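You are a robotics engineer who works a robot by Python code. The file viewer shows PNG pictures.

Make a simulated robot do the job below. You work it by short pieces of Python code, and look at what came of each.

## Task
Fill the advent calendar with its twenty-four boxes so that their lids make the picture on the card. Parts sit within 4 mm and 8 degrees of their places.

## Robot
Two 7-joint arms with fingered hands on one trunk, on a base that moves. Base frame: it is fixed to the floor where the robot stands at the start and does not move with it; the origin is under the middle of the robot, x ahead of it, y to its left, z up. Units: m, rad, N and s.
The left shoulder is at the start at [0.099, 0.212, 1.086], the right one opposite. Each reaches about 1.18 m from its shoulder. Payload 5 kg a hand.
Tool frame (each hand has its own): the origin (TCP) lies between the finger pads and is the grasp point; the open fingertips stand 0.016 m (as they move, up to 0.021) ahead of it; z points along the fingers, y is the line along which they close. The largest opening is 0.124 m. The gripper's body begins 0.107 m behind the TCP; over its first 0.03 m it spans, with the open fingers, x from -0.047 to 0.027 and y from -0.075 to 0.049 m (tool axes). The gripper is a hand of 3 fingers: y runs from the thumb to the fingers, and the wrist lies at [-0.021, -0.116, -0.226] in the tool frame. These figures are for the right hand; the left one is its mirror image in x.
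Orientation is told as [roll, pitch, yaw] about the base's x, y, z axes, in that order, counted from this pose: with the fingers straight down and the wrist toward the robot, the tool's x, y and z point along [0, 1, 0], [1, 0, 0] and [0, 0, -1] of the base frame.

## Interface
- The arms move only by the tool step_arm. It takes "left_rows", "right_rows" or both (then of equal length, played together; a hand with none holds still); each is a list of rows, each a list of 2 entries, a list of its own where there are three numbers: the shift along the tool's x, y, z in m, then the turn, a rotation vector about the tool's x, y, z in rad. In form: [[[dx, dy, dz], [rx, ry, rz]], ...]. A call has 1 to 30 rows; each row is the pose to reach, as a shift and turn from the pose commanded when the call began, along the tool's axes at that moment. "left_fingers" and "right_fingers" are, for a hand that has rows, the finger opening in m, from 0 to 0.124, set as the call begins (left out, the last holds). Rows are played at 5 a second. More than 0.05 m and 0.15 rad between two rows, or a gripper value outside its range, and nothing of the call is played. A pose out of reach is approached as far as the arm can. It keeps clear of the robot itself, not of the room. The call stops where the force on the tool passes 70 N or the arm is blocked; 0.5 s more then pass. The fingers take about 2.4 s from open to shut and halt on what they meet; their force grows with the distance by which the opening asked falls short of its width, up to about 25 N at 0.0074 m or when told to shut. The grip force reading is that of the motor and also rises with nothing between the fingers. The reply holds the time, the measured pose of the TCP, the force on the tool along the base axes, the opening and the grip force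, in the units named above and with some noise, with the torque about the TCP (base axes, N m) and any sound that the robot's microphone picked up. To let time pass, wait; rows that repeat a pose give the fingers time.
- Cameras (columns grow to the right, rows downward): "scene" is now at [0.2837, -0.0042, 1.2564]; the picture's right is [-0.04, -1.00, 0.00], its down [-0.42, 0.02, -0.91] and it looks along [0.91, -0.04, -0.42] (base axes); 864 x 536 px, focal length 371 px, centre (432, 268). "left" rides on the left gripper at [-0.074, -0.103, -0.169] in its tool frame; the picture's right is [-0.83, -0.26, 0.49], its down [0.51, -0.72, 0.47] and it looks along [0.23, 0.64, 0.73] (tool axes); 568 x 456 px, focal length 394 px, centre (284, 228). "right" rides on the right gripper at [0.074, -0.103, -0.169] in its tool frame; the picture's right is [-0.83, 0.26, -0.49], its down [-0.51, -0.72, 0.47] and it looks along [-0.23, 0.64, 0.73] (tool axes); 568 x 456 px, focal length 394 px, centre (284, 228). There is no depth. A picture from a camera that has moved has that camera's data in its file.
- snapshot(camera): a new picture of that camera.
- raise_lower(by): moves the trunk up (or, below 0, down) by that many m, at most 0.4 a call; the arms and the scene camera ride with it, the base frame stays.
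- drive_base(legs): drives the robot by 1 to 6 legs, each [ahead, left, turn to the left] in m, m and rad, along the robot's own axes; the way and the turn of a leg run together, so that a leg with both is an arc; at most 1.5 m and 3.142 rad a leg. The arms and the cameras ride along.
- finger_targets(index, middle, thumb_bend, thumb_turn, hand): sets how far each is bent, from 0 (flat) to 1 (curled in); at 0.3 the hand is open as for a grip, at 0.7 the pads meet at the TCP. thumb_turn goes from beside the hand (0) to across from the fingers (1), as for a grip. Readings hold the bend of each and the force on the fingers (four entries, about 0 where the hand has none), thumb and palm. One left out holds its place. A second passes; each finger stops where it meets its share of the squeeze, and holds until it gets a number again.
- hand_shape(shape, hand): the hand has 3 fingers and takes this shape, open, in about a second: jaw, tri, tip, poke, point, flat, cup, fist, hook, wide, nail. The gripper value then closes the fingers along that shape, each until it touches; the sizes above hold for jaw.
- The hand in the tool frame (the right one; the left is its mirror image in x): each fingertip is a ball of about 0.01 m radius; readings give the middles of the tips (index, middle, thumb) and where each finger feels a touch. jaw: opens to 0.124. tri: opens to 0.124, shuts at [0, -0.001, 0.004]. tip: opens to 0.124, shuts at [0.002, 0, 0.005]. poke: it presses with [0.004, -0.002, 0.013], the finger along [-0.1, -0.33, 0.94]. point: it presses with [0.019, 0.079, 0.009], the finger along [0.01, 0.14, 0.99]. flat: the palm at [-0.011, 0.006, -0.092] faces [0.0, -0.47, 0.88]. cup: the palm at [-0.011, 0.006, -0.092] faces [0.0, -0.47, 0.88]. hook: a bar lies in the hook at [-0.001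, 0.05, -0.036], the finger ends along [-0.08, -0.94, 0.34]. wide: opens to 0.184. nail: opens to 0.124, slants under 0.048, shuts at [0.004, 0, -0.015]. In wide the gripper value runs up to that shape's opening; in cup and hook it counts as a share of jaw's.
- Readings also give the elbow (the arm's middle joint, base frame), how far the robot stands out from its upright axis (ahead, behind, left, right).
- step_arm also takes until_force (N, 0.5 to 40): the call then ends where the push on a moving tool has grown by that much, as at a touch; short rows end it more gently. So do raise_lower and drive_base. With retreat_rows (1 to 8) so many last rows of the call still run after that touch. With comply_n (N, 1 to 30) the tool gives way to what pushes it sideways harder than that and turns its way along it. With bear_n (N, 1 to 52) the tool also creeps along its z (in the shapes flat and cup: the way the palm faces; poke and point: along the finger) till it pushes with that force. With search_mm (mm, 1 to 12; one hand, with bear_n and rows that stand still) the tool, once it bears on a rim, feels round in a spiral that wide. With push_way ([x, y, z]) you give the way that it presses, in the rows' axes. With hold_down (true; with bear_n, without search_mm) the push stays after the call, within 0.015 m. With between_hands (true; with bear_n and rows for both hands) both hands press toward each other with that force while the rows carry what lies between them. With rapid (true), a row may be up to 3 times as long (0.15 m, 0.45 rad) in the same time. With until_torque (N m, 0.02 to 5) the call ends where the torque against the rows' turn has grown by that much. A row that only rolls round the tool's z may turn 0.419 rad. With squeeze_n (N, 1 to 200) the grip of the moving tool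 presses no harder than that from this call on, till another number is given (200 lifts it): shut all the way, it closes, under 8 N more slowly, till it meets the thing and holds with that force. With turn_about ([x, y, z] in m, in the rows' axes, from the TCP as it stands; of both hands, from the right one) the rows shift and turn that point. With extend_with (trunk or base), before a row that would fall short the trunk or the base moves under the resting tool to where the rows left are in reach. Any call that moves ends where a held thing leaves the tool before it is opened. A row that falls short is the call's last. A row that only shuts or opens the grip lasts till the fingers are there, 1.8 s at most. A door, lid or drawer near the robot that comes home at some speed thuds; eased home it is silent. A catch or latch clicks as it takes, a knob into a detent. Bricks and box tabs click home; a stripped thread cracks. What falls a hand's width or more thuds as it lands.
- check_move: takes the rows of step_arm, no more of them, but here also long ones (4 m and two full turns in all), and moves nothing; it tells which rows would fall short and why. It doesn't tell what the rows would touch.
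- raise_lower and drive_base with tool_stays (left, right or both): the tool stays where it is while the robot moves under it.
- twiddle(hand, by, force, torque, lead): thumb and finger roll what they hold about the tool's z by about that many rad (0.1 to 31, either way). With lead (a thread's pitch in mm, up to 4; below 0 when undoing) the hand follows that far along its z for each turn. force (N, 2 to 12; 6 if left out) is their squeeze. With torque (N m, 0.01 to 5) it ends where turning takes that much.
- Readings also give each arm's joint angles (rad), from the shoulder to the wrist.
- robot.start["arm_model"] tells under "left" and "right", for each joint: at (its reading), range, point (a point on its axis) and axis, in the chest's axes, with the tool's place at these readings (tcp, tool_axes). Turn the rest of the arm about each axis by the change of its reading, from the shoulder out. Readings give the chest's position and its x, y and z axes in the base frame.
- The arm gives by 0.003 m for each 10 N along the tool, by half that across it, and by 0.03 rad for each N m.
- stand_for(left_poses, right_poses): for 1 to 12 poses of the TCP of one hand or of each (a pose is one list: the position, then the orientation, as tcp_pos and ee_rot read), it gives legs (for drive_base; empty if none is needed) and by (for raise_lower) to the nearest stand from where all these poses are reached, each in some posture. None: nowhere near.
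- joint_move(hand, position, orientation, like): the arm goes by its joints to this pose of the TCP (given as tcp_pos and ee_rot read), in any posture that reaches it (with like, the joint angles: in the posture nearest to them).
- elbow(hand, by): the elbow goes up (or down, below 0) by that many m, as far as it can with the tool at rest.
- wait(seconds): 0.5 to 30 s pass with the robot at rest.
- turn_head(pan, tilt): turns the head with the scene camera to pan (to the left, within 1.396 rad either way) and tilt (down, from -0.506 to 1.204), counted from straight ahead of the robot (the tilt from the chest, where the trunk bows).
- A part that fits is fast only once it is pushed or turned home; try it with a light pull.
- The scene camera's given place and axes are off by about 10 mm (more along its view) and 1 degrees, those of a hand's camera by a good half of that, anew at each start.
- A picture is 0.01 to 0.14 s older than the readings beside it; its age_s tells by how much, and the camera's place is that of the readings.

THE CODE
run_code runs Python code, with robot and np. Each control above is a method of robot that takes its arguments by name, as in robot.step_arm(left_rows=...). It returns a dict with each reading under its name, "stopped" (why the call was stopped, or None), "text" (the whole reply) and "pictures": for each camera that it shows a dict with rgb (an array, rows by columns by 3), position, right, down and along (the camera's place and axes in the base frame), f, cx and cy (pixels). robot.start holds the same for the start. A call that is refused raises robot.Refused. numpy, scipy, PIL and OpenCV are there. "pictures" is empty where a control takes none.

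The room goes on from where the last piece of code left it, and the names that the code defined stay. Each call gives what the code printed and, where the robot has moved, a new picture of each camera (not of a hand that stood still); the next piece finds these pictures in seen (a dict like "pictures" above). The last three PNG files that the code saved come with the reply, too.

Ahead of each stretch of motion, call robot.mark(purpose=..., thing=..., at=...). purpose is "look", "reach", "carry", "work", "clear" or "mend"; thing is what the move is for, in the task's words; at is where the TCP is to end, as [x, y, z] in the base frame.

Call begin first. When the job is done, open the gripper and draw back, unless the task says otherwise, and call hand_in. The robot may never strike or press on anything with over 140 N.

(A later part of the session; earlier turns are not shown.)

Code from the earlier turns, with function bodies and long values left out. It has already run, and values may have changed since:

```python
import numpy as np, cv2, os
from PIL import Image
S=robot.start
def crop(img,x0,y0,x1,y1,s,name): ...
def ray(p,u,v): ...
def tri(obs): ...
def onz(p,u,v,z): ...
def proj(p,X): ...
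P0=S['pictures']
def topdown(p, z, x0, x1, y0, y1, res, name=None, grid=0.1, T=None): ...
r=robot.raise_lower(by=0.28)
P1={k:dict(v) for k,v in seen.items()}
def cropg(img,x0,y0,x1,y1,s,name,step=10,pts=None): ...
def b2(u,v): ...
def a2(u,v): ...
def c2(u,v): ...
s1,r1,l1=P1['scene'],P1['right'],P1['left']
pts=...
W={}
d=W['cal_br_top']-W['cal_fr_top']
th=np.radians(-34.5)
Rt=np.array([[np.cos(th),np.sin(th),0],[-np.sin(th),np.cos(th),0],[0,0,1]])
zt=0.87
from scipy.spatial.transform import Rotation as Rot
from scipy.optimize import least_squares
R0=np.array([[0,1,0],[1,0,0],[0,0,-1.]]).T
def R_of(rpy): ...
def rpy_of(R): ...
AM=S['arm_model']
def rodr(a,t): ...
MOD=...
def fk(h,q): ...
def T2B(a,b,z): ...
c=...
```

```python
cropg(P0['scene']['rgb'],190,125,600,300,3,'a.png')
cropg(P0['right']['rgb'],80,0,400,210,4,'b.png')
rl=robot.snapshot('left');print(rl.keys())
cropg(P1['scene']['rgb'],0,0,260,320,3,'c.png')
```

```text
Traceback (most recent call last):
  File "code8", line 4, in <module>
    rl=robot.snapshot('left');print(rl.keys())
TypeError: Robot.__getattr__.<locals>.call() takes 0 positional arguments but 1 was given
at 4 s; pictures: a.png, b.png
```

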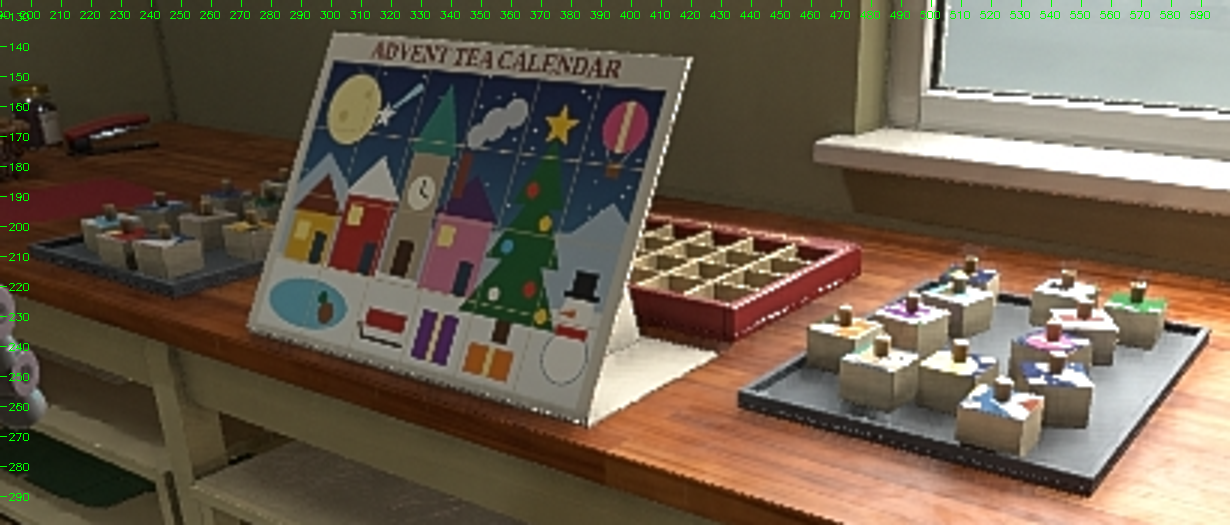

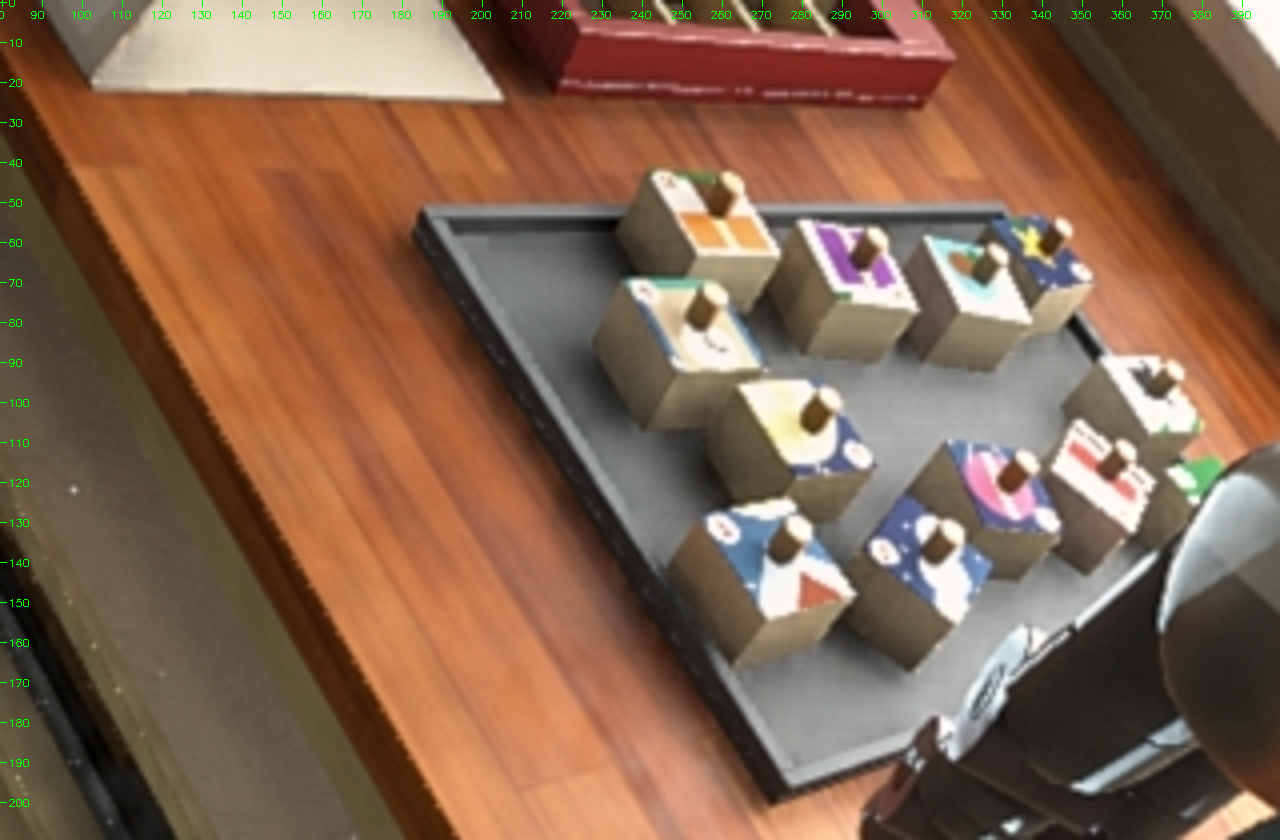

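```python
def a0(u,v): return (190+u/3-0.5,125+v/3-0.5)
def b0(u,v): return (80+u/4-0.5,v/4-0.5)
def c0(u,v): return (u/3-0.5,v/3-0.5)
s0,r0,l0=P0['scene'],P0['right'],P0['left']
for p,n in [(s0,'scene'),(s1,'scene'),(r0,'right'),(r1,'right'),(l0,'left'),(l1,'left')]: p['cam']=n
add={'card_br':[(s0,*a0(588,426)),(r0,*b0(93,89)),(l0,*c0(1170,58))],
'card_tr':[(s0,*a0(693,57))],'card_tl':[(s0,*a0(332,32))],'card_bl':[(s0,*a0(247,330)),(l0,*c0(541,241))],
'foot_r':[(s0,*a0(718,354)),(r0,*b0(503,100))],
'cal_fr_top':[(s0,*a0(732,308)),(r0,*b0(581,35))],'cal_fr_bot':[(s0,*a0(730,342)),(r0,*b0(558,96))],
'cal_br_top':[(s0,*a0(861,245)),(r0,*b0(955,57))],
'tray_fl_top':[(s0,*a0(739,393)),(r0,*b0(421,207))],'tray_fr_top':[(s0,*a0(1090,480)),(r0,*b0(785,788))],
'tray_bl_top':[(r0,*b0(1004,203))],'star':[(s0,*a0(562,125))],'knob_clock':[(s0,*a0(883,337)),(r0,*b0(715,295))]}
OBS={k:pts[k]+add.get(k,[]) for k in pts}
OBS['orn_blue']=[(s0,*a0(507,246)),(s1,*a2(590,321)),(r1,*b2(367,184)),(l1,*c2(614,270))]
OBS['orn_white']=[(s0,*a0(494,294)),(s1,*a2(574,371)),(r1,*b2(316,242)),(l1,*c2(627,334))]
OBS['orn_red']=[(s0,*a0(533,189)),(s1,*a2(617,263)),(r1,*b2(441,127)),(l1,*c2(611,185))]
OBS['duck']=[(s0,*a0(326,314)),(s1,*a2(390,368)),(r1,*b2(103,42)),(l1,*c2(407,440)),(l0,*c0(633,152))]
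OBS['knob_mtn']=[(s0,*a0(1004,380)),(s1,*a2(1104,499)),(r1,*b2(857,883)),(r0,*b0(797,527))]
OBS['knob_star']=[(s0,*a0(972,258)),(s1,*a2(1090,293)),(r1,*b2(1126,567)),(r0,*b0(1063,228))]
OBS['knob_gift']=[(s0,*a0(846,308)),(s1,*a2(947,377)),(r1,*b2(833,583)),(r0,*b0(733,183)),(l1,*c2(1060,64))]
OBS['trayL_fr']=[(s0,*a0(175,296)),(s1,*a2(213,320)),(l0,*c0(408,265))]
OBS['tab_fr']=[(s0,616,344),(s1,559,420),(r0,256,318),(r1,188,365)]
def corr(p,e):
    # e: 3 shift,3 rot in camera axes
    M=np.stack([p['right'],p['down'],p['along']],1);U,_,Vt=np.linalg.svd(M);M=U@Vt
    M2=M@Rot.from_rotvec(e[3:6]).as_matrix()
    q=dict(p);q['position']=p['position']+M@e[:3];q['right'],q['down'],q['along']=M2.T
    return q
names=list(OBS);cams=['scene','right','left']
def resid(x):
    E={c:x[6*i:6*i+6] for i,c in enumerate(cams)};X=x[18:].reshape(-1,3);out=[]
    cache={}
    for k,Xk in zip(names,X):
        for p,u,v in OBS[k]:
            if id(p) not in cache: cache[id(p)]=corr(p,E[p['cam']])
            out+=list((proj(cache[id(p)],Xk)-[u,v])/0.8)
    for c in cams:
        s=1 if c=='scene' else 0.6
        out+=list(E[c][:3]/(0.007*s))+list(E[c][3:]/(0.011*s))
    D=dict(zip(names,X))
    for a,b in [('card_br','card_bl'),('card_br','foot_r'),('card_br','cal_fr_bot'),('card_tr','card_tl'),('cal_fr_top','cal_br_top'),('tray_fl_top','tray_fr_top'),('tray_fl_top','tray_bl_top'),('knob_mtn','knob_star'),('knob_mtn','knob_gift'),('knob_mtn','knob_clock'),('card_br','tab_fr'),('card_br','trayL_fr')]:
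        out.append((D[a][2]-D[b][2])/0.002)
    return np.array(out)
x0=np.r_[np.zeros(18),np.concatenate([tri(OBS[k])[0] for k in names])]
sol=least_squares(resid,x0,loss='soft_l1');print(np.sqrt(np.mean(sol.fun**2)))
E0={c:sol.x[6*i:6*i+6] for i,c in enumerate(cams)};print(E0)
W=dict(zip(names,sol.x[18:].reshape(-1,3)))
for k in W: print(k,W[k],Rt@W[k])
s1c,r1c=corr(s1,E0['scene']),corr(r1,E0['right']);zt=W['card_br'][2]
for n,uv in dict(tab_fr=(559,420),tab_br=(613,293),tab_fl=(139,240),trayL_fr=a2(213,320),trayL_fl=a2(42,250),).items(): print(n,Rt@onz(s1c,*uv,zt))
for n,uv in dict(cal_bl=b2(805,42),cal_br=b2(1055,403),cal_fr=b2(723,449),c1=b2(727,431),c2=b2(1008,398),c3=b2(778,43)).items(): print(n,Rt@onz(r1c,*uv,W['cal_br_top'][2]))
print('floor',[Rt@onz(s1c,*uv,0) for uv in [(302,457),(190,376),(567,462),(640,536),(0,476)]])
```

```text
0.5981222464905503
{'scene': array([ 0.0016, -0.0017,  0.0014,  0.0056,  0.0031, -0.0025]), 'right': array([ 0.0005, -0.    , -0.0191, -0.0111, -0.011 , -0.0003]), 'left': array([ 0.0013,  0.0004,  0.0082, -0.0068,  0.001 , -0.002 ])}
card_br [1.0917 0.0707 0.8985] [0.8597 0.6767 0.8985]
card_tr [ 1.2139 -0.0166  1.1647] [1.0098 0.6739 1.1647]
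card_tl [1.4518 0.3312 1.1649] [1.0089 1.0953 1.1649]
card_bl [1.3373 0.4199 0.8985] [0.8643 1.1035 0.8985]
foot_r [ 1.249  -0.0383  0.8992] [1.0511 0.6759 0.8992]
cal_fr_top [ 1.2704 -0.0543  0.9361] [1.0777 0.6748 0.9361]
cal_fr_bot [ 1.28   -0.0536  0.899 ] [1.0853 0.6808 0.899 ]
cal_br_top [ 1.4955 -0.2068  0.936 ] [1.3496 0.6766 0.936 ]
tray_fl_top [ 1.1267 -0.0504  0.9131] [0.9571 0.5966 0.9131]
tray_fr_top [ 0.9588 -0.2855  0.9126] [0.9519 0.3078 0.9126]
tray_bl_top [ 1.4363 -0.2738  0.9133] [1.3388 0.5879 0.9133]
star [1.2453 0.0934 1.1077] [0.9733 0.7823 1.1077]
knob_clock [ 1.13   -0.1681  0.9575] [1.0265 0.5016 0.9575]
orn_blue [1.2137 0.1414 1.0128] [0.9202 0.804  1.0128]
orn_white [1.1972 0.1537 0.976 ] [0.8996 0.8048 0.976 ]
orn_red [1.2292 0.1186 1.0568] [0.9458 0.794  1.0568]
duck [1.2863 0.3258 0.9301] [0.8755 0.9971 0.9301]
knob_mtn [ 1.0347 -0.2404  0.9572] [0.9889 0.3879 0.9572]
knob_star [ 1.363  -0.2973  0.9571] [1.2917 0.527  0.9571]
knob_gift [ 1.2083 -0.149   0.9573] [1.0802 0.5616 0.9573]
trayL_fr [1.4449 0.5348 0.8983] [0.8879 1.2591 0.8983]
tab_fr [ 0.773  -0.3265  0.8977] [0.822  0.1687 0.8977]
tab_fr [0.8206 0.1692 0.8985]
tab_br [1.5554 0.16   0.8985]
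tab_fl [0.8576 2.3339 0.8985]
trayL_fr [0.8885 1.2584 0.8985]
trayL_fl [0.8939 1.5465 0.8985]
cal_bl [1.3435 1.0194 0.936 ]
cal_br [1.3492 0.6768 0.936 ]
cal_fr [1.0803 0.6768 0.936 ]
c1 [1.0899 0.689  0.936 ]
c2 [1.3116 0.6861 0.936 ]
c3 [1.3184 1.0168 0.936 ]
floor [array([0.8581, 1.2714, 0.    ]), array([0.8746, 2.318 , 0.    ]), array([ 1.5126,  0.1857, -0.    ]), array([ 1.3302, -0.141 ,  0.    ]), array([0.0577, 2.3526, 0.    ])]
at 4 s; pictures: none, as the robot has not moved
```

```python
LIB=r'''
import numpy as np
from scipy.spatial.transform import Rotation as Rot
def Rx(t): c,s=np.cos(t),np.sin(t);return np.array([[1,0,0],[0,c,-s],[0,s,c]])
def Ry(t): c,s=np.cos(t),np.sin(t);return np.array([[c,0,s],[0,1,0],[-s,0,c]])
def Rz(t): c,s=np.cos(t),np.sin(t);return np.array([[c,-s,0],[s,c,0],[0,0,1]])
def wrap(a): return (np.asarray(a)+np.pi)%(2*np.pi)-np.pi
'''
exec(LIB)
Z={h:fk(h,np.zeros(7)) for h in MOD}
SG={'left':1,'right':-1}
U0=np.array([0.0359,0,-0.4784]);F0=np.array([-0.0359,0,-0.4416]);LU,LF=np.linalg.norm(U0),np.linalg.norm(F0)
RNG=MOD['left']['rng']
def ik_all(h,p,R,phis):
    # p,R in chest frame; returns q[n,2,7], elbow[n,3], wrist ; phi=0 elbow down, +90deg outward
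    s=SG[h];Sh=np.array([0.02,s*0.2117,0]);pz,Rz0,Pz,_=Z[h]
    Rh=R@Rz0.T;Wp=p+Rh@(Pz[5]-pz)
    d=Wp-Sh;D=np.linalg.norm(d)
    if D>LU+LF-0.002: return None
    n=d/D;x=(LU**2-LF**2+D*D)/(2*D);rr=np.sqrt(max(LU**2-x*x,0))
    e1=np.array([0,0,-1.]);e1=e1-n*(e1@n);e1/=np.linalg.norm(e1);e2=s*np.cross(n,e1)
    El=Sh+n*x+rr*(np.cos(phis)[:,None]*e1+np.sin(phis)[:,None]*e2)
    u=(El-Sh)/LU;f=(Wp-El)/LF
    ang=np.arccos(np.clip((u*f).sum(1),-1,1))[0]
    q4=ang+np.arctan2(0.0359,0.4784)+np.arctan2(0.0359,0.4416)
    yv=-np.cross(u,f);yv/=np.linalg.norm(yv,axis=1)[:,None]
    u0=U0/LU;y0=np.array([0,1.,0]);B0=np.stack([u0,y0,np.cross(u0,y0)],1)
    Ru=np.stack([u,yv,np.cross(u,yv)],2)@B0.T
    # Ru=Ry(-q1)Rx(s q2)Rz(s q3)
    b=np.arcsin(np.clip(-Ru[:,1,2],-1,1));a=np.arctan2(Ru[:,0,2],Ru[:,2,2]);c=np.arctan2(Ru[:,1,0],Ru[:,1,1])
    q1,q2,q3=-a,s*b,s*c
    Rw=np.transpose(Ru@Ry(-q4),(0,2,1))@Rh   # = Rz(s q5)Ry(-q6)Rz(s q7)
    be=np.arccos(np.clip(Rw[:,2,2],-1,1));al=np.arctan2(Rw[:,1,2],Rw[:,0,2]);ga=np.arctan2(Rw[:,2,1],-Rw[:,2,0])
    q1=np.where(q1<-1.8,q1+2*np.pi,q1)
    qa=np.stack([q1,q2,q3,np.full_like(q1,q4),s*al,-be,s*ga],1)
    qb=np.stack([q1,q2,q3,np.full_like(q1,q4),wrap(s*al+np.pi),be,wrap(s*ga+np.pi)],1)
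    return np.stack([qa,qb],1),El,Wp
phis=np.radians(np.arange(0,181,1.))
for h in MOD:
    q=np.array(r[h+'_joint angles']);p,R,_,_=fk(h,q);Q,El,Wp=ik_all(h,p,R,phis)
    e=np.abs(Q-q).max(2);i=np.unravel_index(e.argmin(),e.shape);print(h,i,Q[i],q)
# collision model, table frame
CARD=dict(a0=0.86,z0=0.90,a1=1.01,z1=1.165,b0=0.672,b1=1.102)
def dcard(X):
    c=CARD;v=np.array([c['a1']-c['a0'],0,c['z1']-c['z0']]);L=np.linalg.norm(v);v/=L
    Y=X-np.array([c['a0'],0,c['z0']]);t=np.clip(Y@v,0,L);b=np.clip(X[...,1],c['b0'],c['b1'])
    C=t[...,None]*v+np.array([c['a0'],0,c['z0']]);C[...,1]=b
    return np.linalg.norm(X-C,axis=-1)
def hand_spheres(h):
    m=-SG[h]
    L=[[-0.021,-0.116,-0.226,0.065],[-0.019,-0.085,-0.185,0.045],[-0.015,-0.05,-0.145,0.045],[-0.01,-0.015,-0.11,0.045],[0.074,-0.103,-0.169,0.04],[0.04,-0.11,-0.2,0.04],[0,-0.045,-0.07,0.028],[0,0.03,-0.06,0.03]]
    L=np.array(L);L[:,0]*=m;return L
def Rtool(yaw): return Rz(yaw)@R0
def chest_of(ar,br,hd,zc):
    t=(zc-1.0993)/(1.3742-1.0993);x=0.083+t*(-0.0855);pit=np.radians(36.15+t*(9.63-36.15))
    return np.array([ar,br,0])+Rz(hd)@np.array([x,0,zc]),Rz(hd)@Ry(pit)
phis=np.radians(np.arange(40,171,5.))
def evalpose(h,chest,p,R,mar=0.05):
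    Cp,CR=chest;res=ik_all(h,CR.T@(p-Cp),CR.T@R,phis)
    if res is None: return None
    Q,El,Wp=res;El=El@CR.T+Cp;Wp=CR@Wp+Cp
    HS=hand_spheres(h);ch=(dcard(HS[:,:3]@R.T+p)-HS[:,3]).min()
    t=np.linspace(0,1,14)[None,:,None];Fp=El[:,None]*(1-t)+Wp*t
    cf=(dcard(Fp)-0.06).min(1)
    jm=np.minimum(Q-RNG[:,0],RNG[:,1]-Q).min(2)
    return Q,np.minimum(cf,ch),jm,ch
def yawset(h,chest,p,cl=0.02):
    out=[['.']*36,['.']*36]
    for i,y in enumerate(range(-180,180,10)):
        e=evalpose(h,chest,np.array(p),Rtool(np.radians(y*-SG[h])))
        if e is None: continue
        Q,c,jm,ch=e
        for b in range(2):
            ok=jm[:,b]>0.05
            out[b][i]='j' if not ok.any() else ('#' if c[ok].max()>cl else ('h' if ch<cl else 'c'))
    return ''.join(out[0])+'  '+''.join(out[1])
hdr=' '*22+'-180     -90      0        90       '
for stand in [(0.53,0.9,0,1.374),(0.53,0.9,0,1.28)]:
    ch=chest_of(*stand);print(stand);print(hdr)
    for h,ps in [('right',[(1.117,0.715),(1.117,0.99),(1.285,0.715),(1.285,0.99),(0.99,0.39),(1.08,0.56),(1.29,0.53),(1.28,0.37)]),('left',[(1.117,0.715),(1.117,0.99),(1.285,0.715),(1.285,0.99),(0.95,1.3),(0.95,1.5),(1.23,1.3),(1.23,1.5)])]:
        for p in ps: print('%-5s %.3f %.3f    '%(h,*p),yawset(h,ch,(*p,0.952)))
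```

```text
left (np.int64(46), np.int64(0)) [ 1.339   0.7854 -0.5146  1.923   0.9774 -1.9167  0.6533] [ 1.342  0.789 -0.52   1.923  0.981 -1.913  0.656]
right (np.int64(63), np.int64(1)) [ 1.7583  0.8959 -0.9364  1.8449 -1.908   1.7772 -2.3549] [ 1.765  0.899 -0.946  1.845 -1.904  1.772 -2.353]
(0.53, 0.9, 0, 1.374)
                      -180     -90      0        90       
right 1.117 0.715     ######jjj#hhhhhhhhhhhhhhhhh#########  ##########hhhhhhhhhhhhhhhhh#########
right 1.117 0.990     #######jjjhhhhhhhhhhhhhhhhhh########  ##########hhhhhhhhhhhhhhhhhh########
right 1.285 0.715     ###jj###############################  ####################################
right 1.285 0.990     .....##############################.  .....##############################.
right 0.990 0.390     ###jjj##############################  ####################################
right 1.080 0.560     #####jjchhhhhhhhhhhh################  ########hhhhhhhhhhhh################
right 1.290 0.530     #jj#################################  ####################################
right 1.280 0.370     ##############################......  ###################j##########......
left  1.117 0.715     #######jjjchhhhhhhhhhhhhhhhh########  ##########chhhhhhhhhhhhhhhhh########
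left  1.117 0.990     #######jjjhhhhhhhhhhhhhhhhhh########  ##########hhhhhhhhhhhhhhhhhh########
left  1.285 0.715     ........j#######################....  ........j#######################....
left  1.285 0.990     ###jj###############################  ####################################
left  0.950 1.300     ######jj############################  ####################################
left  0.950 1.500     ##jj################################  ####################################
left  1.230 1.300     ##jj################################  ####################################
left  1.230 1.500     j##############################...jj  ###############################...##
(0.53, 0.9, 0, 1.28)
                      -180     -90      0        90       
right 1.117 0.715     #######jjchhhhhhhhhhhhhhhhh#########  ##########hhhhhhhhhhhhhhhhh#########
right 1.117 0.990     ########j#hhhhhhhhhhhhhhhhhh########  ##########hhhhhhhhhhhhhhhhhh########
right 1.285 0.715     ####jj##############################  ####################################
right 1.285 0.990     ####jj##############################  ####################################
right 0.990 0.390     ###jjj##############################  ####################################
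right 1.080 0.560     #####jjjhhhhhhhhhhhh################  ########hhhhhhhhhhhh################
right 1.290 0.530     ##jj################################  ####################################
right 1.280 0.370     jj#################################j  ###################j################
left  1.117 0.715     ########j#chhhhhhhhhhhhhhhhh########  ##########chhhhhhhhhhhhhhhhh########
left  1.117 0.990     #######jjjhhhhhhhhhhhhhhhhhh########  ##########hhhhhhhhhhhhhhhhhh########
left  1.285 0.715     .....jj############################.  .....jj############################.
left  1.285 0.990     ####jj##############################  ####################################
left  0.950 1.300     ######jj#jjjjjjjjjjj################  #########jjjjjjjjjjj################
left  0.950 1.500     #jjjjjj#############################  #jjjjjj#############################
left  1.230 1.300     ##jjj###############################  ####################################
left  1.230 1.500     jj#################################j  ###################j################
at 4 s; pictures: none, as the robot has not moved
```

```python
for stand in [(0.53,0.9,0,1.374),(0.53,0.9,0,1.32)]:
    ch=chest_of(*stand);print(stand)
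    for h in ['right','left']:
        for p in [(1.117,0.715),(1.117,0.99),(1.172,0.715),(1.172,0.99),(1.228,0.715),(1.228,0.99),(1.285,0.715),(1.285,0.99)]:
            o=''
            for y in [0,30,60,90,105,120,135,150,180,210,240,270]:
                e=evalpose(h,ch,np.array((*p,0.952)),Rtool(np.radians(y*-SG[h])))
                if e is None: o+='    ---    ';continue
                Q,c,jm,chh=e
                ok=(jm.max(1)>0.05)&(c>0.025)
                o+=' %3d:%3d-%3d'%(y,*np.degrees(phis[ok][[0,-1]])) if ok.any() else ' %3d: h%4.0f '%(y,chh*1000)
            print(h[0],p,o)
ch=chest_of(0.53,0.9,0,1.374)
for p in [(1.117,0.85),(1.15,0.45)]:
  for y in range(-180,270,30):
    e=evalpose('right',ch,np.array((*p,0.952)),Rtool(np.radians(y)))
    print(y,e[0][14,0],e[0][14,1,4:])
for h in MOD:
  for rr_ in (S,r):
    q=np.array(rr_[h+'_joint angles']);p,R,_,_=fk(h,q);ph=np.radians(np.arange(0,181,1.));Q,El,Wp=ik_all(h,p,R,ph)
    e=np.abs(Q-q).max(2);print(h,np.unravel_index(e.argmin(),e.shape))
```

```text
(0.53, 0.9, 0, 1.374)
r (1.117, 0.715)    0: h -49   30: h -39   60: h -23   90: 40-125 105: 40-125 120: 40-130 135: 50-130 150: 59-135 180: 80-135 210: 95-135 240:100-140 270: h  22 
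r (1.117, 0.99)    0: h -49   30: h -44   60: h -26   90: h  10  105: 95-140 120: 95-145 135: 95-145 150: 95-145 180: 95-145 210: 95-150 240:100-150 270: h  22 
r (1.172, 0.715)    0: h -17   30: h   9   60: h  23   90: 40-130 105: 40-130 120: 40-130 135: 50-135 150: 59-135 180: 80-135 210: 95-140 240:100-140 270:100-140
r (1.172, 0.99)    0: h -17   30: h   8   60: h  22   90: 95-140 105: 90-140 120: 90-145 135: 90-145 150: 90-145 180: 90-145 210: 95-150 240:105-150 270:100-155
r (1.228, 0.715)    0:110-130  30: 40-125  60: 40-130  90: 40-130 105: 40-130 120: 40-135 135: 50-135 150: 59-135 180: 85-140 210:100-140 240:100-140 270: 95-140
r (1.228, 0.99)    0:105-145  30:100-145  60: 95-140  90: 90-140 105: 85-145 120: 90-145 135: 90-145 150: 90-145 180: 90-145 210:100-145 240:105-150 270:100-150
r (1.285, 0.715)    0: 59-130  30: 40-130  60: 40-130  90: 40-135 105: 40-135 120: 40-135 135: 45-140 150: 65-140 180: 90-140 210:100-140 240:100-140 270: 90-140
r (1.285, 0.99)    0: 95-145  30: 95-145  60: 90-140  90: 85-140 105: 85-145 120: 90-145 135: 85-145 150: 80-145    ---        ---     240:105-145 270: 95-150
l (1.117, 0.715)    0: h -49   30: h -44   60: h -26   90: h  10  105: 95-145 120: 95-145 135: 95-150 150: 95-150 180: 95-150 210: 95-150 240:105-145 270:125-145
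l (1.117, 0.99)    0: h -49   30: h -44   60: h -26   90: h  10  105: 40-130 120: 40-135 135: 45-135 150: 55-135 180: 75-140 210: 90-140 240:100-145 270: h  22 
l (1.172, 0.715)    0: h -17   30: h   8   60: h  22   90: 95-145 105: 95-145 120: 90-145 135: 90-145 150: 90-145 180: 90-145 210: 95-145 240:105-140 270:105-145
l (1.172, 0.99)    0: h -17   30: h   8   60: h  22   90: 40-130 105: 40-135 120: 40-135 135: 45-135 150: 55-140 180: 80-140 210: 95-145 240:100-145 270:100-145
l (1.228, 0.715)    0:100-150  30:100-150  60: 95-145  90: 90-145 105: 90-145 120: 90-145 135: 90-145 150: 90-145 180: 80-125    ---     240:105-115 270:100-140
l (1.228, 0.99)    0:110-135  30: 85-130  60: 40-130  90: 40-135 105: 40-135 120: 40-135 135: 45-140 150: 55-140 180: 80-140 210:100-145 240:100-145 270: 95-145
l (1.285, 0.715)    0: 95-150  30: 95-150  60: 90-145  90: 90-145 105: 90-145 120: 85-145 135: 75-145    ---        ---        ---        ---     270: 95-110
l (1.285, 0.99)    0: 85-135  30: 45-135  60: 40-135  90: 40-135 105: 40-140 120: 40-140 135: 50-140 150: 65-140 180: 90-140 210:100-145 240:100-145 270: 90-145
(0.53, 0.9, 0, 1.32)
r (1.117, 0.715)    0: h -49   30: h -39   60: h -23   90: 40-119 105: 40-125 120: 40-125 135: 50-130 150: 59-130 180: 85-135 210:100-140 240:105-140 270: h  22 
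r (1.117, 0.99)    0: h -49   30: h -44   60: h -26   90: h  10  105:100-145 120: 95-145 135: 95-145 150: 95-150 180:100-150 210:100-155 240:110-160 270: h  22 
r (1.172, 0.715)    0: h -17   30: h   9   60: h  23   90: 40-125 105: 40-125 120: 40-130 135: 50-130 150: 65-135 180: 85-135 210:100-140 240:105-140 270:105-140
r (1.172, 0.99)    0: h -17   30: h   8   60: h  22   90: 95-145 105: 90-145 120: 90-145 135: 95-145 150: 95-150 180:100-150 210:100-155 240:110-155 270:110-160
r (1.228, 0.715)    0:110-125  30: 40-125  60: 40-125  90: 40-130 105: 40-130 120: 40-130 135: 55-135 150: 65-135 180: 90-140 210:105-140 240:105-140 270:100-140
r (1.228, 0.99)    0:105-155  30:105-145  60: 95-145  90: 90-145 105: 85-145 120: 90-145 135: 95-145 150: 95-150 180:100-150 210:105-150 240:115-155 270:110-155
r (1.285, 0.715)    0: 40-130  30: 40-125  60: 40-130  90: 40-130 105: 40-135 120: 40-135 135: 55-135 150: 70-140 180: 95-140 210:105-140 240:105-140 270: 95-140
r (1.285, 0.99)    0:100-150  30:100-145  60: 90-145  90: 85-145 105: 90-145 120: 90-145 135: 95-145 150:100-145 180:100-145 210:119-150 240:115-150 270:105-155
l (1.117, 0.715)    0: h -49   30: h -44   60: h -26   90: h  10  105:100-150 120:100-150 135:100-155 150:100-155 180:100-155 210:100-160 240:110-155 270:125-155
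l (1.117, 0.99)    0: h -49   30: h -44   60: h -26   90: h  10  105: 40-130 120: 40-135 135: 45-135 150: 59-135 180: 80-140 210: 95-145 240:105-150 270: h  22 
l (1.172, 0.715)    0: h -17   30: h   8   60: h  22   90:100-150 105: 95-150 120: 95-150 135:100-150 150:100-150 180:100-155 210:105-155 240:115-150 270:115-150
l (1.172, 0.99)    0: h -17   30: h   8   60: h  22   90: 40-130 105: 40-135 120: 40-135 135: 50-135 150: 59-140 180: 85-140 210:100-145 240:105-145 270:105-150
l (1.228, 0.715)    0:105-160  30:100-155  60:100-150  90: 95-150 105: 95-150 120: 95-150 135:100-150 150:100-150 180:100-150 210:115-140 240:119-140 270:110-150
l (1.228, 0.99)    0:115-135  30: 80-130  60: 40-130  90: 40-135 105: 40-135 120: 40-135 135: 50-140 150: 59-140 180: 85-145 210:105-145 240:110-145 270:105-150
l (1.285, 0.715)    0:100-155  30:100-155  60: 95-150  90: 95-150 105: 95-150 120:100-150 135:100-150 150:105-145    ---        ---        ---     270:105-140
l (1.285, 0.99)    0: 80-135  30: 40-135  60: 40-135  90: 40-135 105: 40-135 120: 40-140 135: 45-140 150: 65-140 180: 95-145 210:110-145 240:110-145 270:100-145
-180 [ 1.7217  0.3952 -1.966   1.4546  2.1543 -1.532  -2.2109] [-0.9873  1.532   0.9307]
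-150 [ 1.7165  0.3257 -1.9571  1.4838  1.9529 -1.7119 -2.5543] [-1.1887  1.7119  0.5873]
-120 [ 1.7194  0.3021 -1.959   1.5941  1.6968 -1.8048 -2.9002] [-1.4448  1.8048  0.2414]
-90 [ 1.7268  0.3248 -1.9724  1.7536  1.4049 -1.8163  3.0261] [-1.7367  1.8163 -0.1155]
-60 [ 1.7367  0.3927 -1.9983  1.9224  1.0974 -1.7382  2.6477] [-2.0442  1.7382 -0.4939]
-30 [ 1.7501  0.5023 -2.0345  2.058   0.8141 -1.5442  2.2428] [-2.3275  1.5442 -0.8988]
0 [ 1.7698  0.6331 -2.0716  2.1214  0.6296 -1.2173  1.8068] [-2.512   1.2173 -1.3348]
30 [ 1.7923  0.737  -2.094   2.0909  0.6599 -0.8072  1.2757] [-2.4817  0.8072 -1.8658]
60 [ 1.8011  0.7683 -2.0886  1.9773  1.1778 -0.4928  0.3589] [-1.9638  0.4928 -2.7827]
90 [ 1.7872  0.7211 -2.0575  1.8157  2.0006 -0.5897 -0.8173] [-1.141   0.5897  2.3243]
120 [ 1.7613  0.6205 -2.0186  1.648   2.2741 -0.9278 -1.4509] [-0.8675  0.9278  1.6907]
150 [ 1.7371  0.5011 -1.9864  1.5156  2.2759 -1.2639 -1.8583] [-0.8657  1.2639  1.2833]
180 [ 1.7217  0.3952 -1.966   1.4546  2.1543 -1.532  -2.2109] [-0.9873  1.532   0.9307]
210 [ 1.7165  0.3257 -1.9571  1.4838  1.9529 -1.7119 -2.5543] [-1.1887  1.7119  0.5873]
240 [ 1.7194  0.3021 -1.959   1.5941  1.6968 -1.8048 -2.9002] [-1.4448  1.8048  0.2414]
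-180 [ 1.7649  0.8616 -2.0571  1.3046  1.9625 -1.7277 -2.7731] [-1.1791  1.7277  0.3685]
-150 [ 1.7863  0.8612 -2.0713  1.4494  1.6863 -1.7595 -3.1098] [-1.4553  1.7595  0.0318]
-120 [ 1.8188  0.9042 -2.1044  1.6339  1.3915 -1.7132  2.8401] [-1.7501  1.7132 -0.3015]
-90 [ 1.8628  0.9852 -2.1608  1.8119  1.0957 -1.5838  2.4943] [-2.0459  1.5838 -0.6473]
-60 [ 1.9282  1.0947 -2.2478  1.9402  0.8365 -1.3484  2.1222] [-2.3051  1.3484 -1.0194]
-30 [ 2.0275  1.2062 -2.3666  1.9832  0.6881 -0.9989  1.7012] [-2.4535  0.9989 -1.4404]
0 [ 2.1243  1.2779 -2.4701  1.9273  0.8116 -0.5972  1.1044] [-2.33    0.5972 -2.0372]
30 [ 2.1074  1.2847 -2.4474  1.7901  1.6562 -0.3966 -0.1368] [-1.4854  0.3966  3.0048]
60 [ 1.9814  1.2269 -2.3106  1.6087  2.3375 -0.6639 -1.1872] [-0.8041  0.6639  1.9544]
90 [ 1.8614  1.1226 -2.1802  1.4267  2.449  -1.0411 -1.6901] [-0.6926  1.0411  1.4515]
120 [ 1.7904  1.0054 -2.1006  1.2907  2.375  -1.3694 -2.069 ] [-0.7666  1.3694  1.0726]
150 [ 1.7623  0.9108 -2.064   1.2441  2.2015 -1.6024 -2.4252] [-0.9401  1.6024  0.7164]
180 [ 1.7649  0.8616 -2.0571  1.3046  1.9625 -1.7277 -2.7731] [-1.1791  1.7277  0.3685]
210 [ 1.7863  0.8612 -2.0713  1.4494  1.6863 -1.7595 -3.1098] [-1.4553  1.7595  0.0318]
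240 [ 1.8188  0.9042 -2.1044  1.6339  1.3915 -1.7132  2.8401] [-1.7501  1.7132 -0.3015]
left (np.int64(34), np.int64(0))
left (np.int64(46), np.int64(0))
right (np.int64(42), np.int64(1))
right (np.int64(63), np.int64(1))
at 4 s; pictures: none, as the robot has not moved
```

```python
for aa in (1.45,1.55):
  for zz in (0.95,1.3):
    c=robot.stand_for(right_poses=[list(T2B(aa,0.75,zz))+[0,0,th+1.57]],left_poses=[list(T2B(aa,1.05,zz))+[0,0,th-1.57]])
    print(c['text'], Rt@np.r_[c['legs'][0][:2],0] if c.get('legs') else None)
robot.mark(purpose="look",thing="card, calendar and trays",at=[0.67,-0.26,1.43])
r=robot.turn_head(pan=0.0,tilt=0.95)
print(r['text'])
```

```text
legs: [[0.975, 0.45, 0.0], [0.0, 0.0, -0.524]]
by: -0.4 [0.5486 0.9231 0.    ]
legs: None
by: None None
legs: None
by: None None
legs: None
by: None None
clock: 5.3
left_tcp_pos: [0.6695, 0.2821, 1.3549]
left_ee_rot: [0.0, -0.002, 0.0]
left_ft_force: [-0.2, 0.1, 0.1]
left_torque: [0.02, 0.0, -0.02]
left_grip_width: 0.1236
left_grasp_force: 0.1
left_shape: jaw
left_bend: [0.3, 0.3, 0.3, 0.97]
left_finger forces: [0.1, 0.0, 0.0, 0.1, 0.0, 0.0]
left_fingertips: [[-0.0095, 0.0707, 0.0039], [0.016, 0.0707, 0.0049], [-0.0005, -0.0716, 0.0026]]
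left_joint angles: [1.344, 0.789, -0.52, 1.923, 0.981, -1.913, 0.656]
left_elbow: [0.3503, 0.5414, 1.2649]
right_tcp_pos: [0.6672, -0.2615, 1.4346]
right_ee_rot: [-0.002, -0.004, 0.002]
right_ft_force: [0.3, 0.0, -0.4]
right_torque: [-0.01, 0.01, 0.01]
right_grip_width: 0.1238
right_grasp_force: 0.1
right_shape: jaw
right_bend: [0.3, 0.3, 0.3, 0.97]
right_finger forces: [0.1, 0.0, 0.1, 0.0, 0.1, 0.0]
right_fingertips: [[0.0087, 0.0711, 0.0036], [-0.015, 0.0727, 0.0045], [-0.0004, -0.0724, 0.0013]]
right_joint angles: [1.765, 0.901, -0.946, 1.847, -1.904, 1.772, -2.351]
right_elbow: [0.3344, -0.5655, 1.4007]
trunk travel left (down, up): [-0.555, 0.008]
robot x, y, heading: [0.0015, 0.0003, 0.002]
stands out: [0.764, 0.26, 0.636, 0.663]
chest position: [-0.005, -0.0004, 1.3733]
chest axes: [[0.9862, 0.0, -0.1655], [0.0, 1.0, 0.0], [0.1655, 0.0, 0.9862]]
head pan, tilt: [0.0, 0.948]
at 5 s; pictures: scene, right
```

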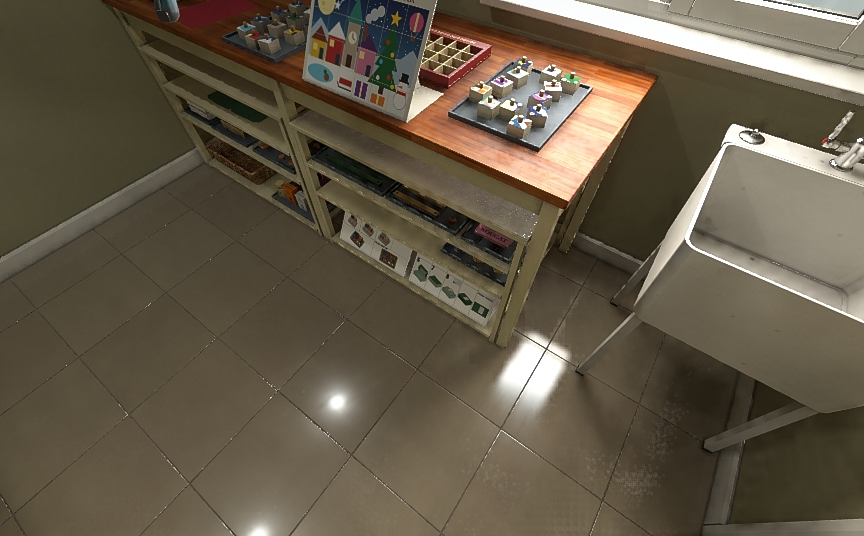

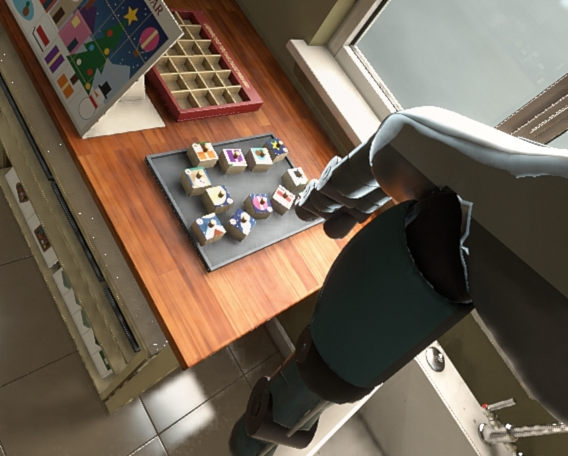

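```python
P2={k:dict(v) for k,v in seen.items()}
print({a:b for a,b in P2['scene'].items() if a!='rgb'})
tg=T2B(0.52,0.89,0);hd=np.radians(-35.2)
d=Rz(-hd/2)@tg*(hd/2)/np.sin(hd/2);print(tg,d)
robot.mark(purpose="reach",thing="boxes on the trays",at=list(tg+Rz(hd)@np.array([0.667,-0.261,1.434])))
r=robot.drive_base(legs=[[float(d[0]),float(d[1]),float(hd)]])
print(r['text'])
```

```text
{'position': array([0.1253, 0.    , 1.5153]), 'right': array([ 0.0006, -1.    ,  0.    ]), 'down': array([-0.812 , -0.0005, -0.5837]), 'along': array([ 0.5837,  0.0004, -0.812 ]), 'f': 370.6, 'cx': 432.0, 'cy': 268.0, 'age_s': 0.108}
[0.9326 0.4389 0.    ] [0.7683 0.7115 0.    ]
clock: 12.5
left_tcp_pos: [1.6417, 0.3047, 1.3555]
left_ee_rot: [-0.002, -0.002, -0.6]
left_ft_force: [0.4, -0.4, -0.7]
left_torque: [-0.02, 0.04, 0.0]
left_grip_width: 0.1236
left_grasp_force: 0.0
left_shape: jaw
left_bend: [0.3, 0.3, 0.3, 0.97]
left_finger forces: [0.0, 0.0, 0.0, 0.0, 0.1, 0.1]
left_fingertips: [[-0.0095, 0.0707, 0.0039], [0.016, 0.0707, 0.0049], [-0.0005, -0.0716, 0.0026]]
left_joint angles: [1.344, 0.789, -0.52, 1.923, 0.981, -1.913, 0.656]
left_elbow: [1.5204, 0.6972, 1.2639]
right_tcp_pos: [1.3341, -0.1432, 1.4361]
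right_ee_rot: [-0.003, -0.006, -0.597]
right_ft_force: [-0.2, -0.3, 0.7]
right_torque: [-0.04, 0.0, -0.02]
right_grip_width: 0.1238
right_grasp_force: 0.2
right_shape: jaw
right_bend: [0.3, 0.3, 0.3, 0.97]
right_finger forces: [0.0, 0.1, 0.0, 0.1, 0.1, 0.1]
right_fingertips: [[0.0087, 0.0711, 0.0036], [-0.015, 0.0727, 0.0045], [-0.0004, -0.0724, 0.0013]]
right_joint angles: [1.765, 0.901, -0.946, 1.847, -1.904, 1.772, -2.351]
right_elbow: [0.8844, -0.2122, 1.3993]
trunk travel left (down, up): [-0.552, 0.011]
robot x, y, heading: [0.9275, 0.4431, -0.596]
stands out: [0.764, 0.26, 0.637, 0.663]
chest position: [0.925, 0.4515, 1.3723]
chest axes: [[0.8143, -0.5563, -0.1658], [0.5641, 0.8257, -0.0004], [0.1372, -0.0932, 0.9862]]
head pan, tilt: [0.0, 0.948]
at 13 s; pictures: scene, right, left
```

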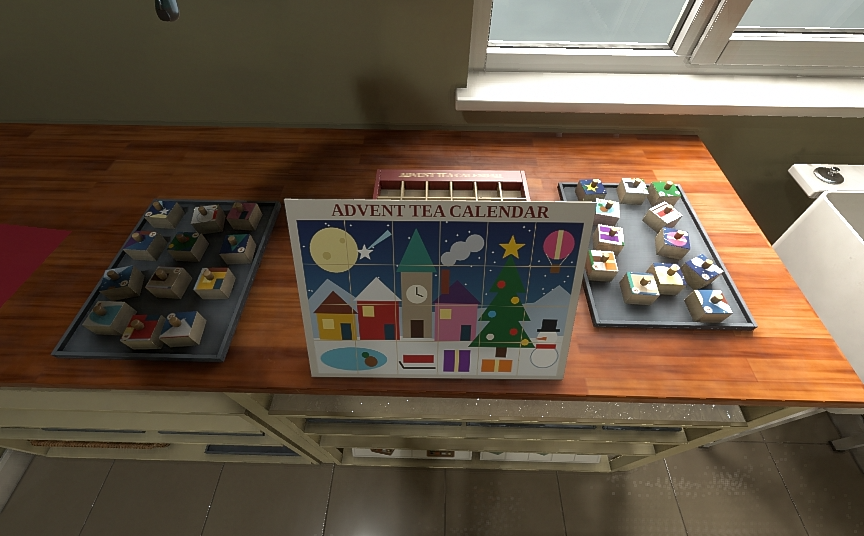

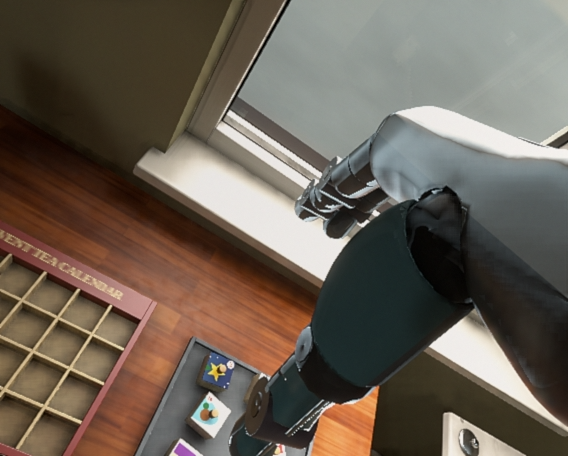

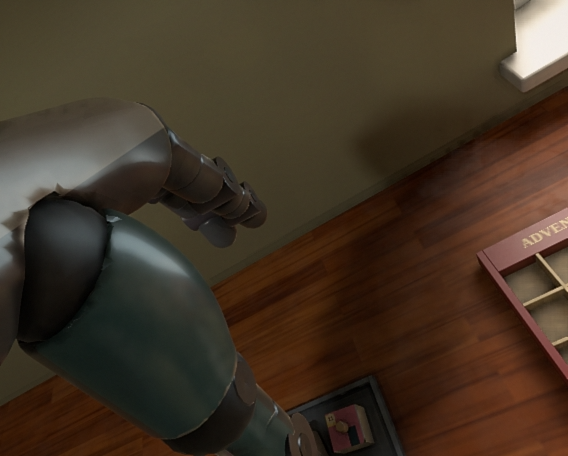

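```python
R3=r
def snap(cam,n=1):
    ps=[robot.snapshot(camera=cam) for i in range(n)]
    ims=[p['pictures'][cam] for p in ps]
    p=dict(ims[0]);p['rgb']=np.clip(np.mean([i['rgb'].astype(float) for i in ims],0)+0.5,0,255).astype(np.uint8)
    p['f32']=np.mean([i['rgb'].astype(np.float32) for i in ims],0)
    for k in ('position','right','down','along'): p[k]=np.mean([i[k] for i in ims],0)
    p['cam']=cam;p['all']=[(i['position'],i['along']) for i in ims];p['reply']={k:v for k,v in ps[-1].items() if k!='pictures'}
    return p
P3={c:snap(c,6) for c in ['scene','right','left']}
for c in P3: print(c,P3[c]['all'],P3[c]['reply'])
cropg(P3['scene']['rgb'],280,160,600,390,4,'a.png')
cropg(P3['scene']['rgb'],550,165,765,335,6,'b.png')
g=(255*(P3['scene']['f32']/255)**0.65*1.15).clip(0,255).astype(np.uint8)
cropg(g,48,188,288,368,6,'c.png')
```

```text
scene [(array([1.0339, 0.3771, 1.5152]), array([ 0.4818, -0.3291, -0.8122])), (array([1.0339, 0.3771, 1.5152]), array([ 0.4818, -0.3291, -0.8122])), (array([1.0339, 0.3771, 1.5152]), array([ 0.4818, -0.3291, -0.8122])), (array([1.0339, 0.3771, 1.5152]), array([ 0.4818, -0.3291, -0.8122])), (array([1.0339, 0.3771, 1.5152]), array([ 0.4818, -0.3291, -0.8122])), (array([1.0339, 0.3771, 1.5152]), array([ 0.4818, -0.3291, -0.8122]))] {'stopped': None, 'text': 'taken', 'taken': ''}
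right [(array([ 1.2896, -0.0229,  1.6028]), array([ 0.4002, -0.5563, -0.7283])), (array([ 1.2896, -0.0229,  1.6028]), array([ 0.4002, -0.5563, -0.7283])), (array([ 1.2896, -0.0229,  1.6028]), array([ 0.4002, -0.5563, -0.7283])), (array([ 1.2896, -0.0229,  1.6028]), array([ 0.4002, -0.5563, -0.7283])), (array([ 1.2896, -0.0229,  1.6028]), array([ 0.4002, -0.5563, -0.7283])), (array([ 1.2896, -0.0229,  1.6028]), array([ 0.4002, -0.5563, -0.7283]))] {'stopped': None, 'text': 'taken', 'taken': ''}
left [(array([1.5152, 0.3019, 1.5219]), array([ 0.6612, -0.1715, -0.7304])), (array([1.5152, 0.3019, 1.5219]), array([ 0.6612, -0.1715, -0.7304])), (array([1.5152, 0.3019, 1.5219]), array([ 0.6612, -0.1715, -0.7304])), (array([1.5152, 0.3019, 1.5219]), array([ 0.6612, -0.1715, -0.7304])), (array([1.5152, 0.3019, 1.5219]), array([ 0.6612, -0.1715, -0.7304])), (array([1.5152, 0.3019, 1.5219]), array([ 0.6612, -0.1715, -0.7304]))] {'stopped': None, 'text': 'taken', 'taken': ''}
at 13 s; pictures: a.png, b.png, c.png
```

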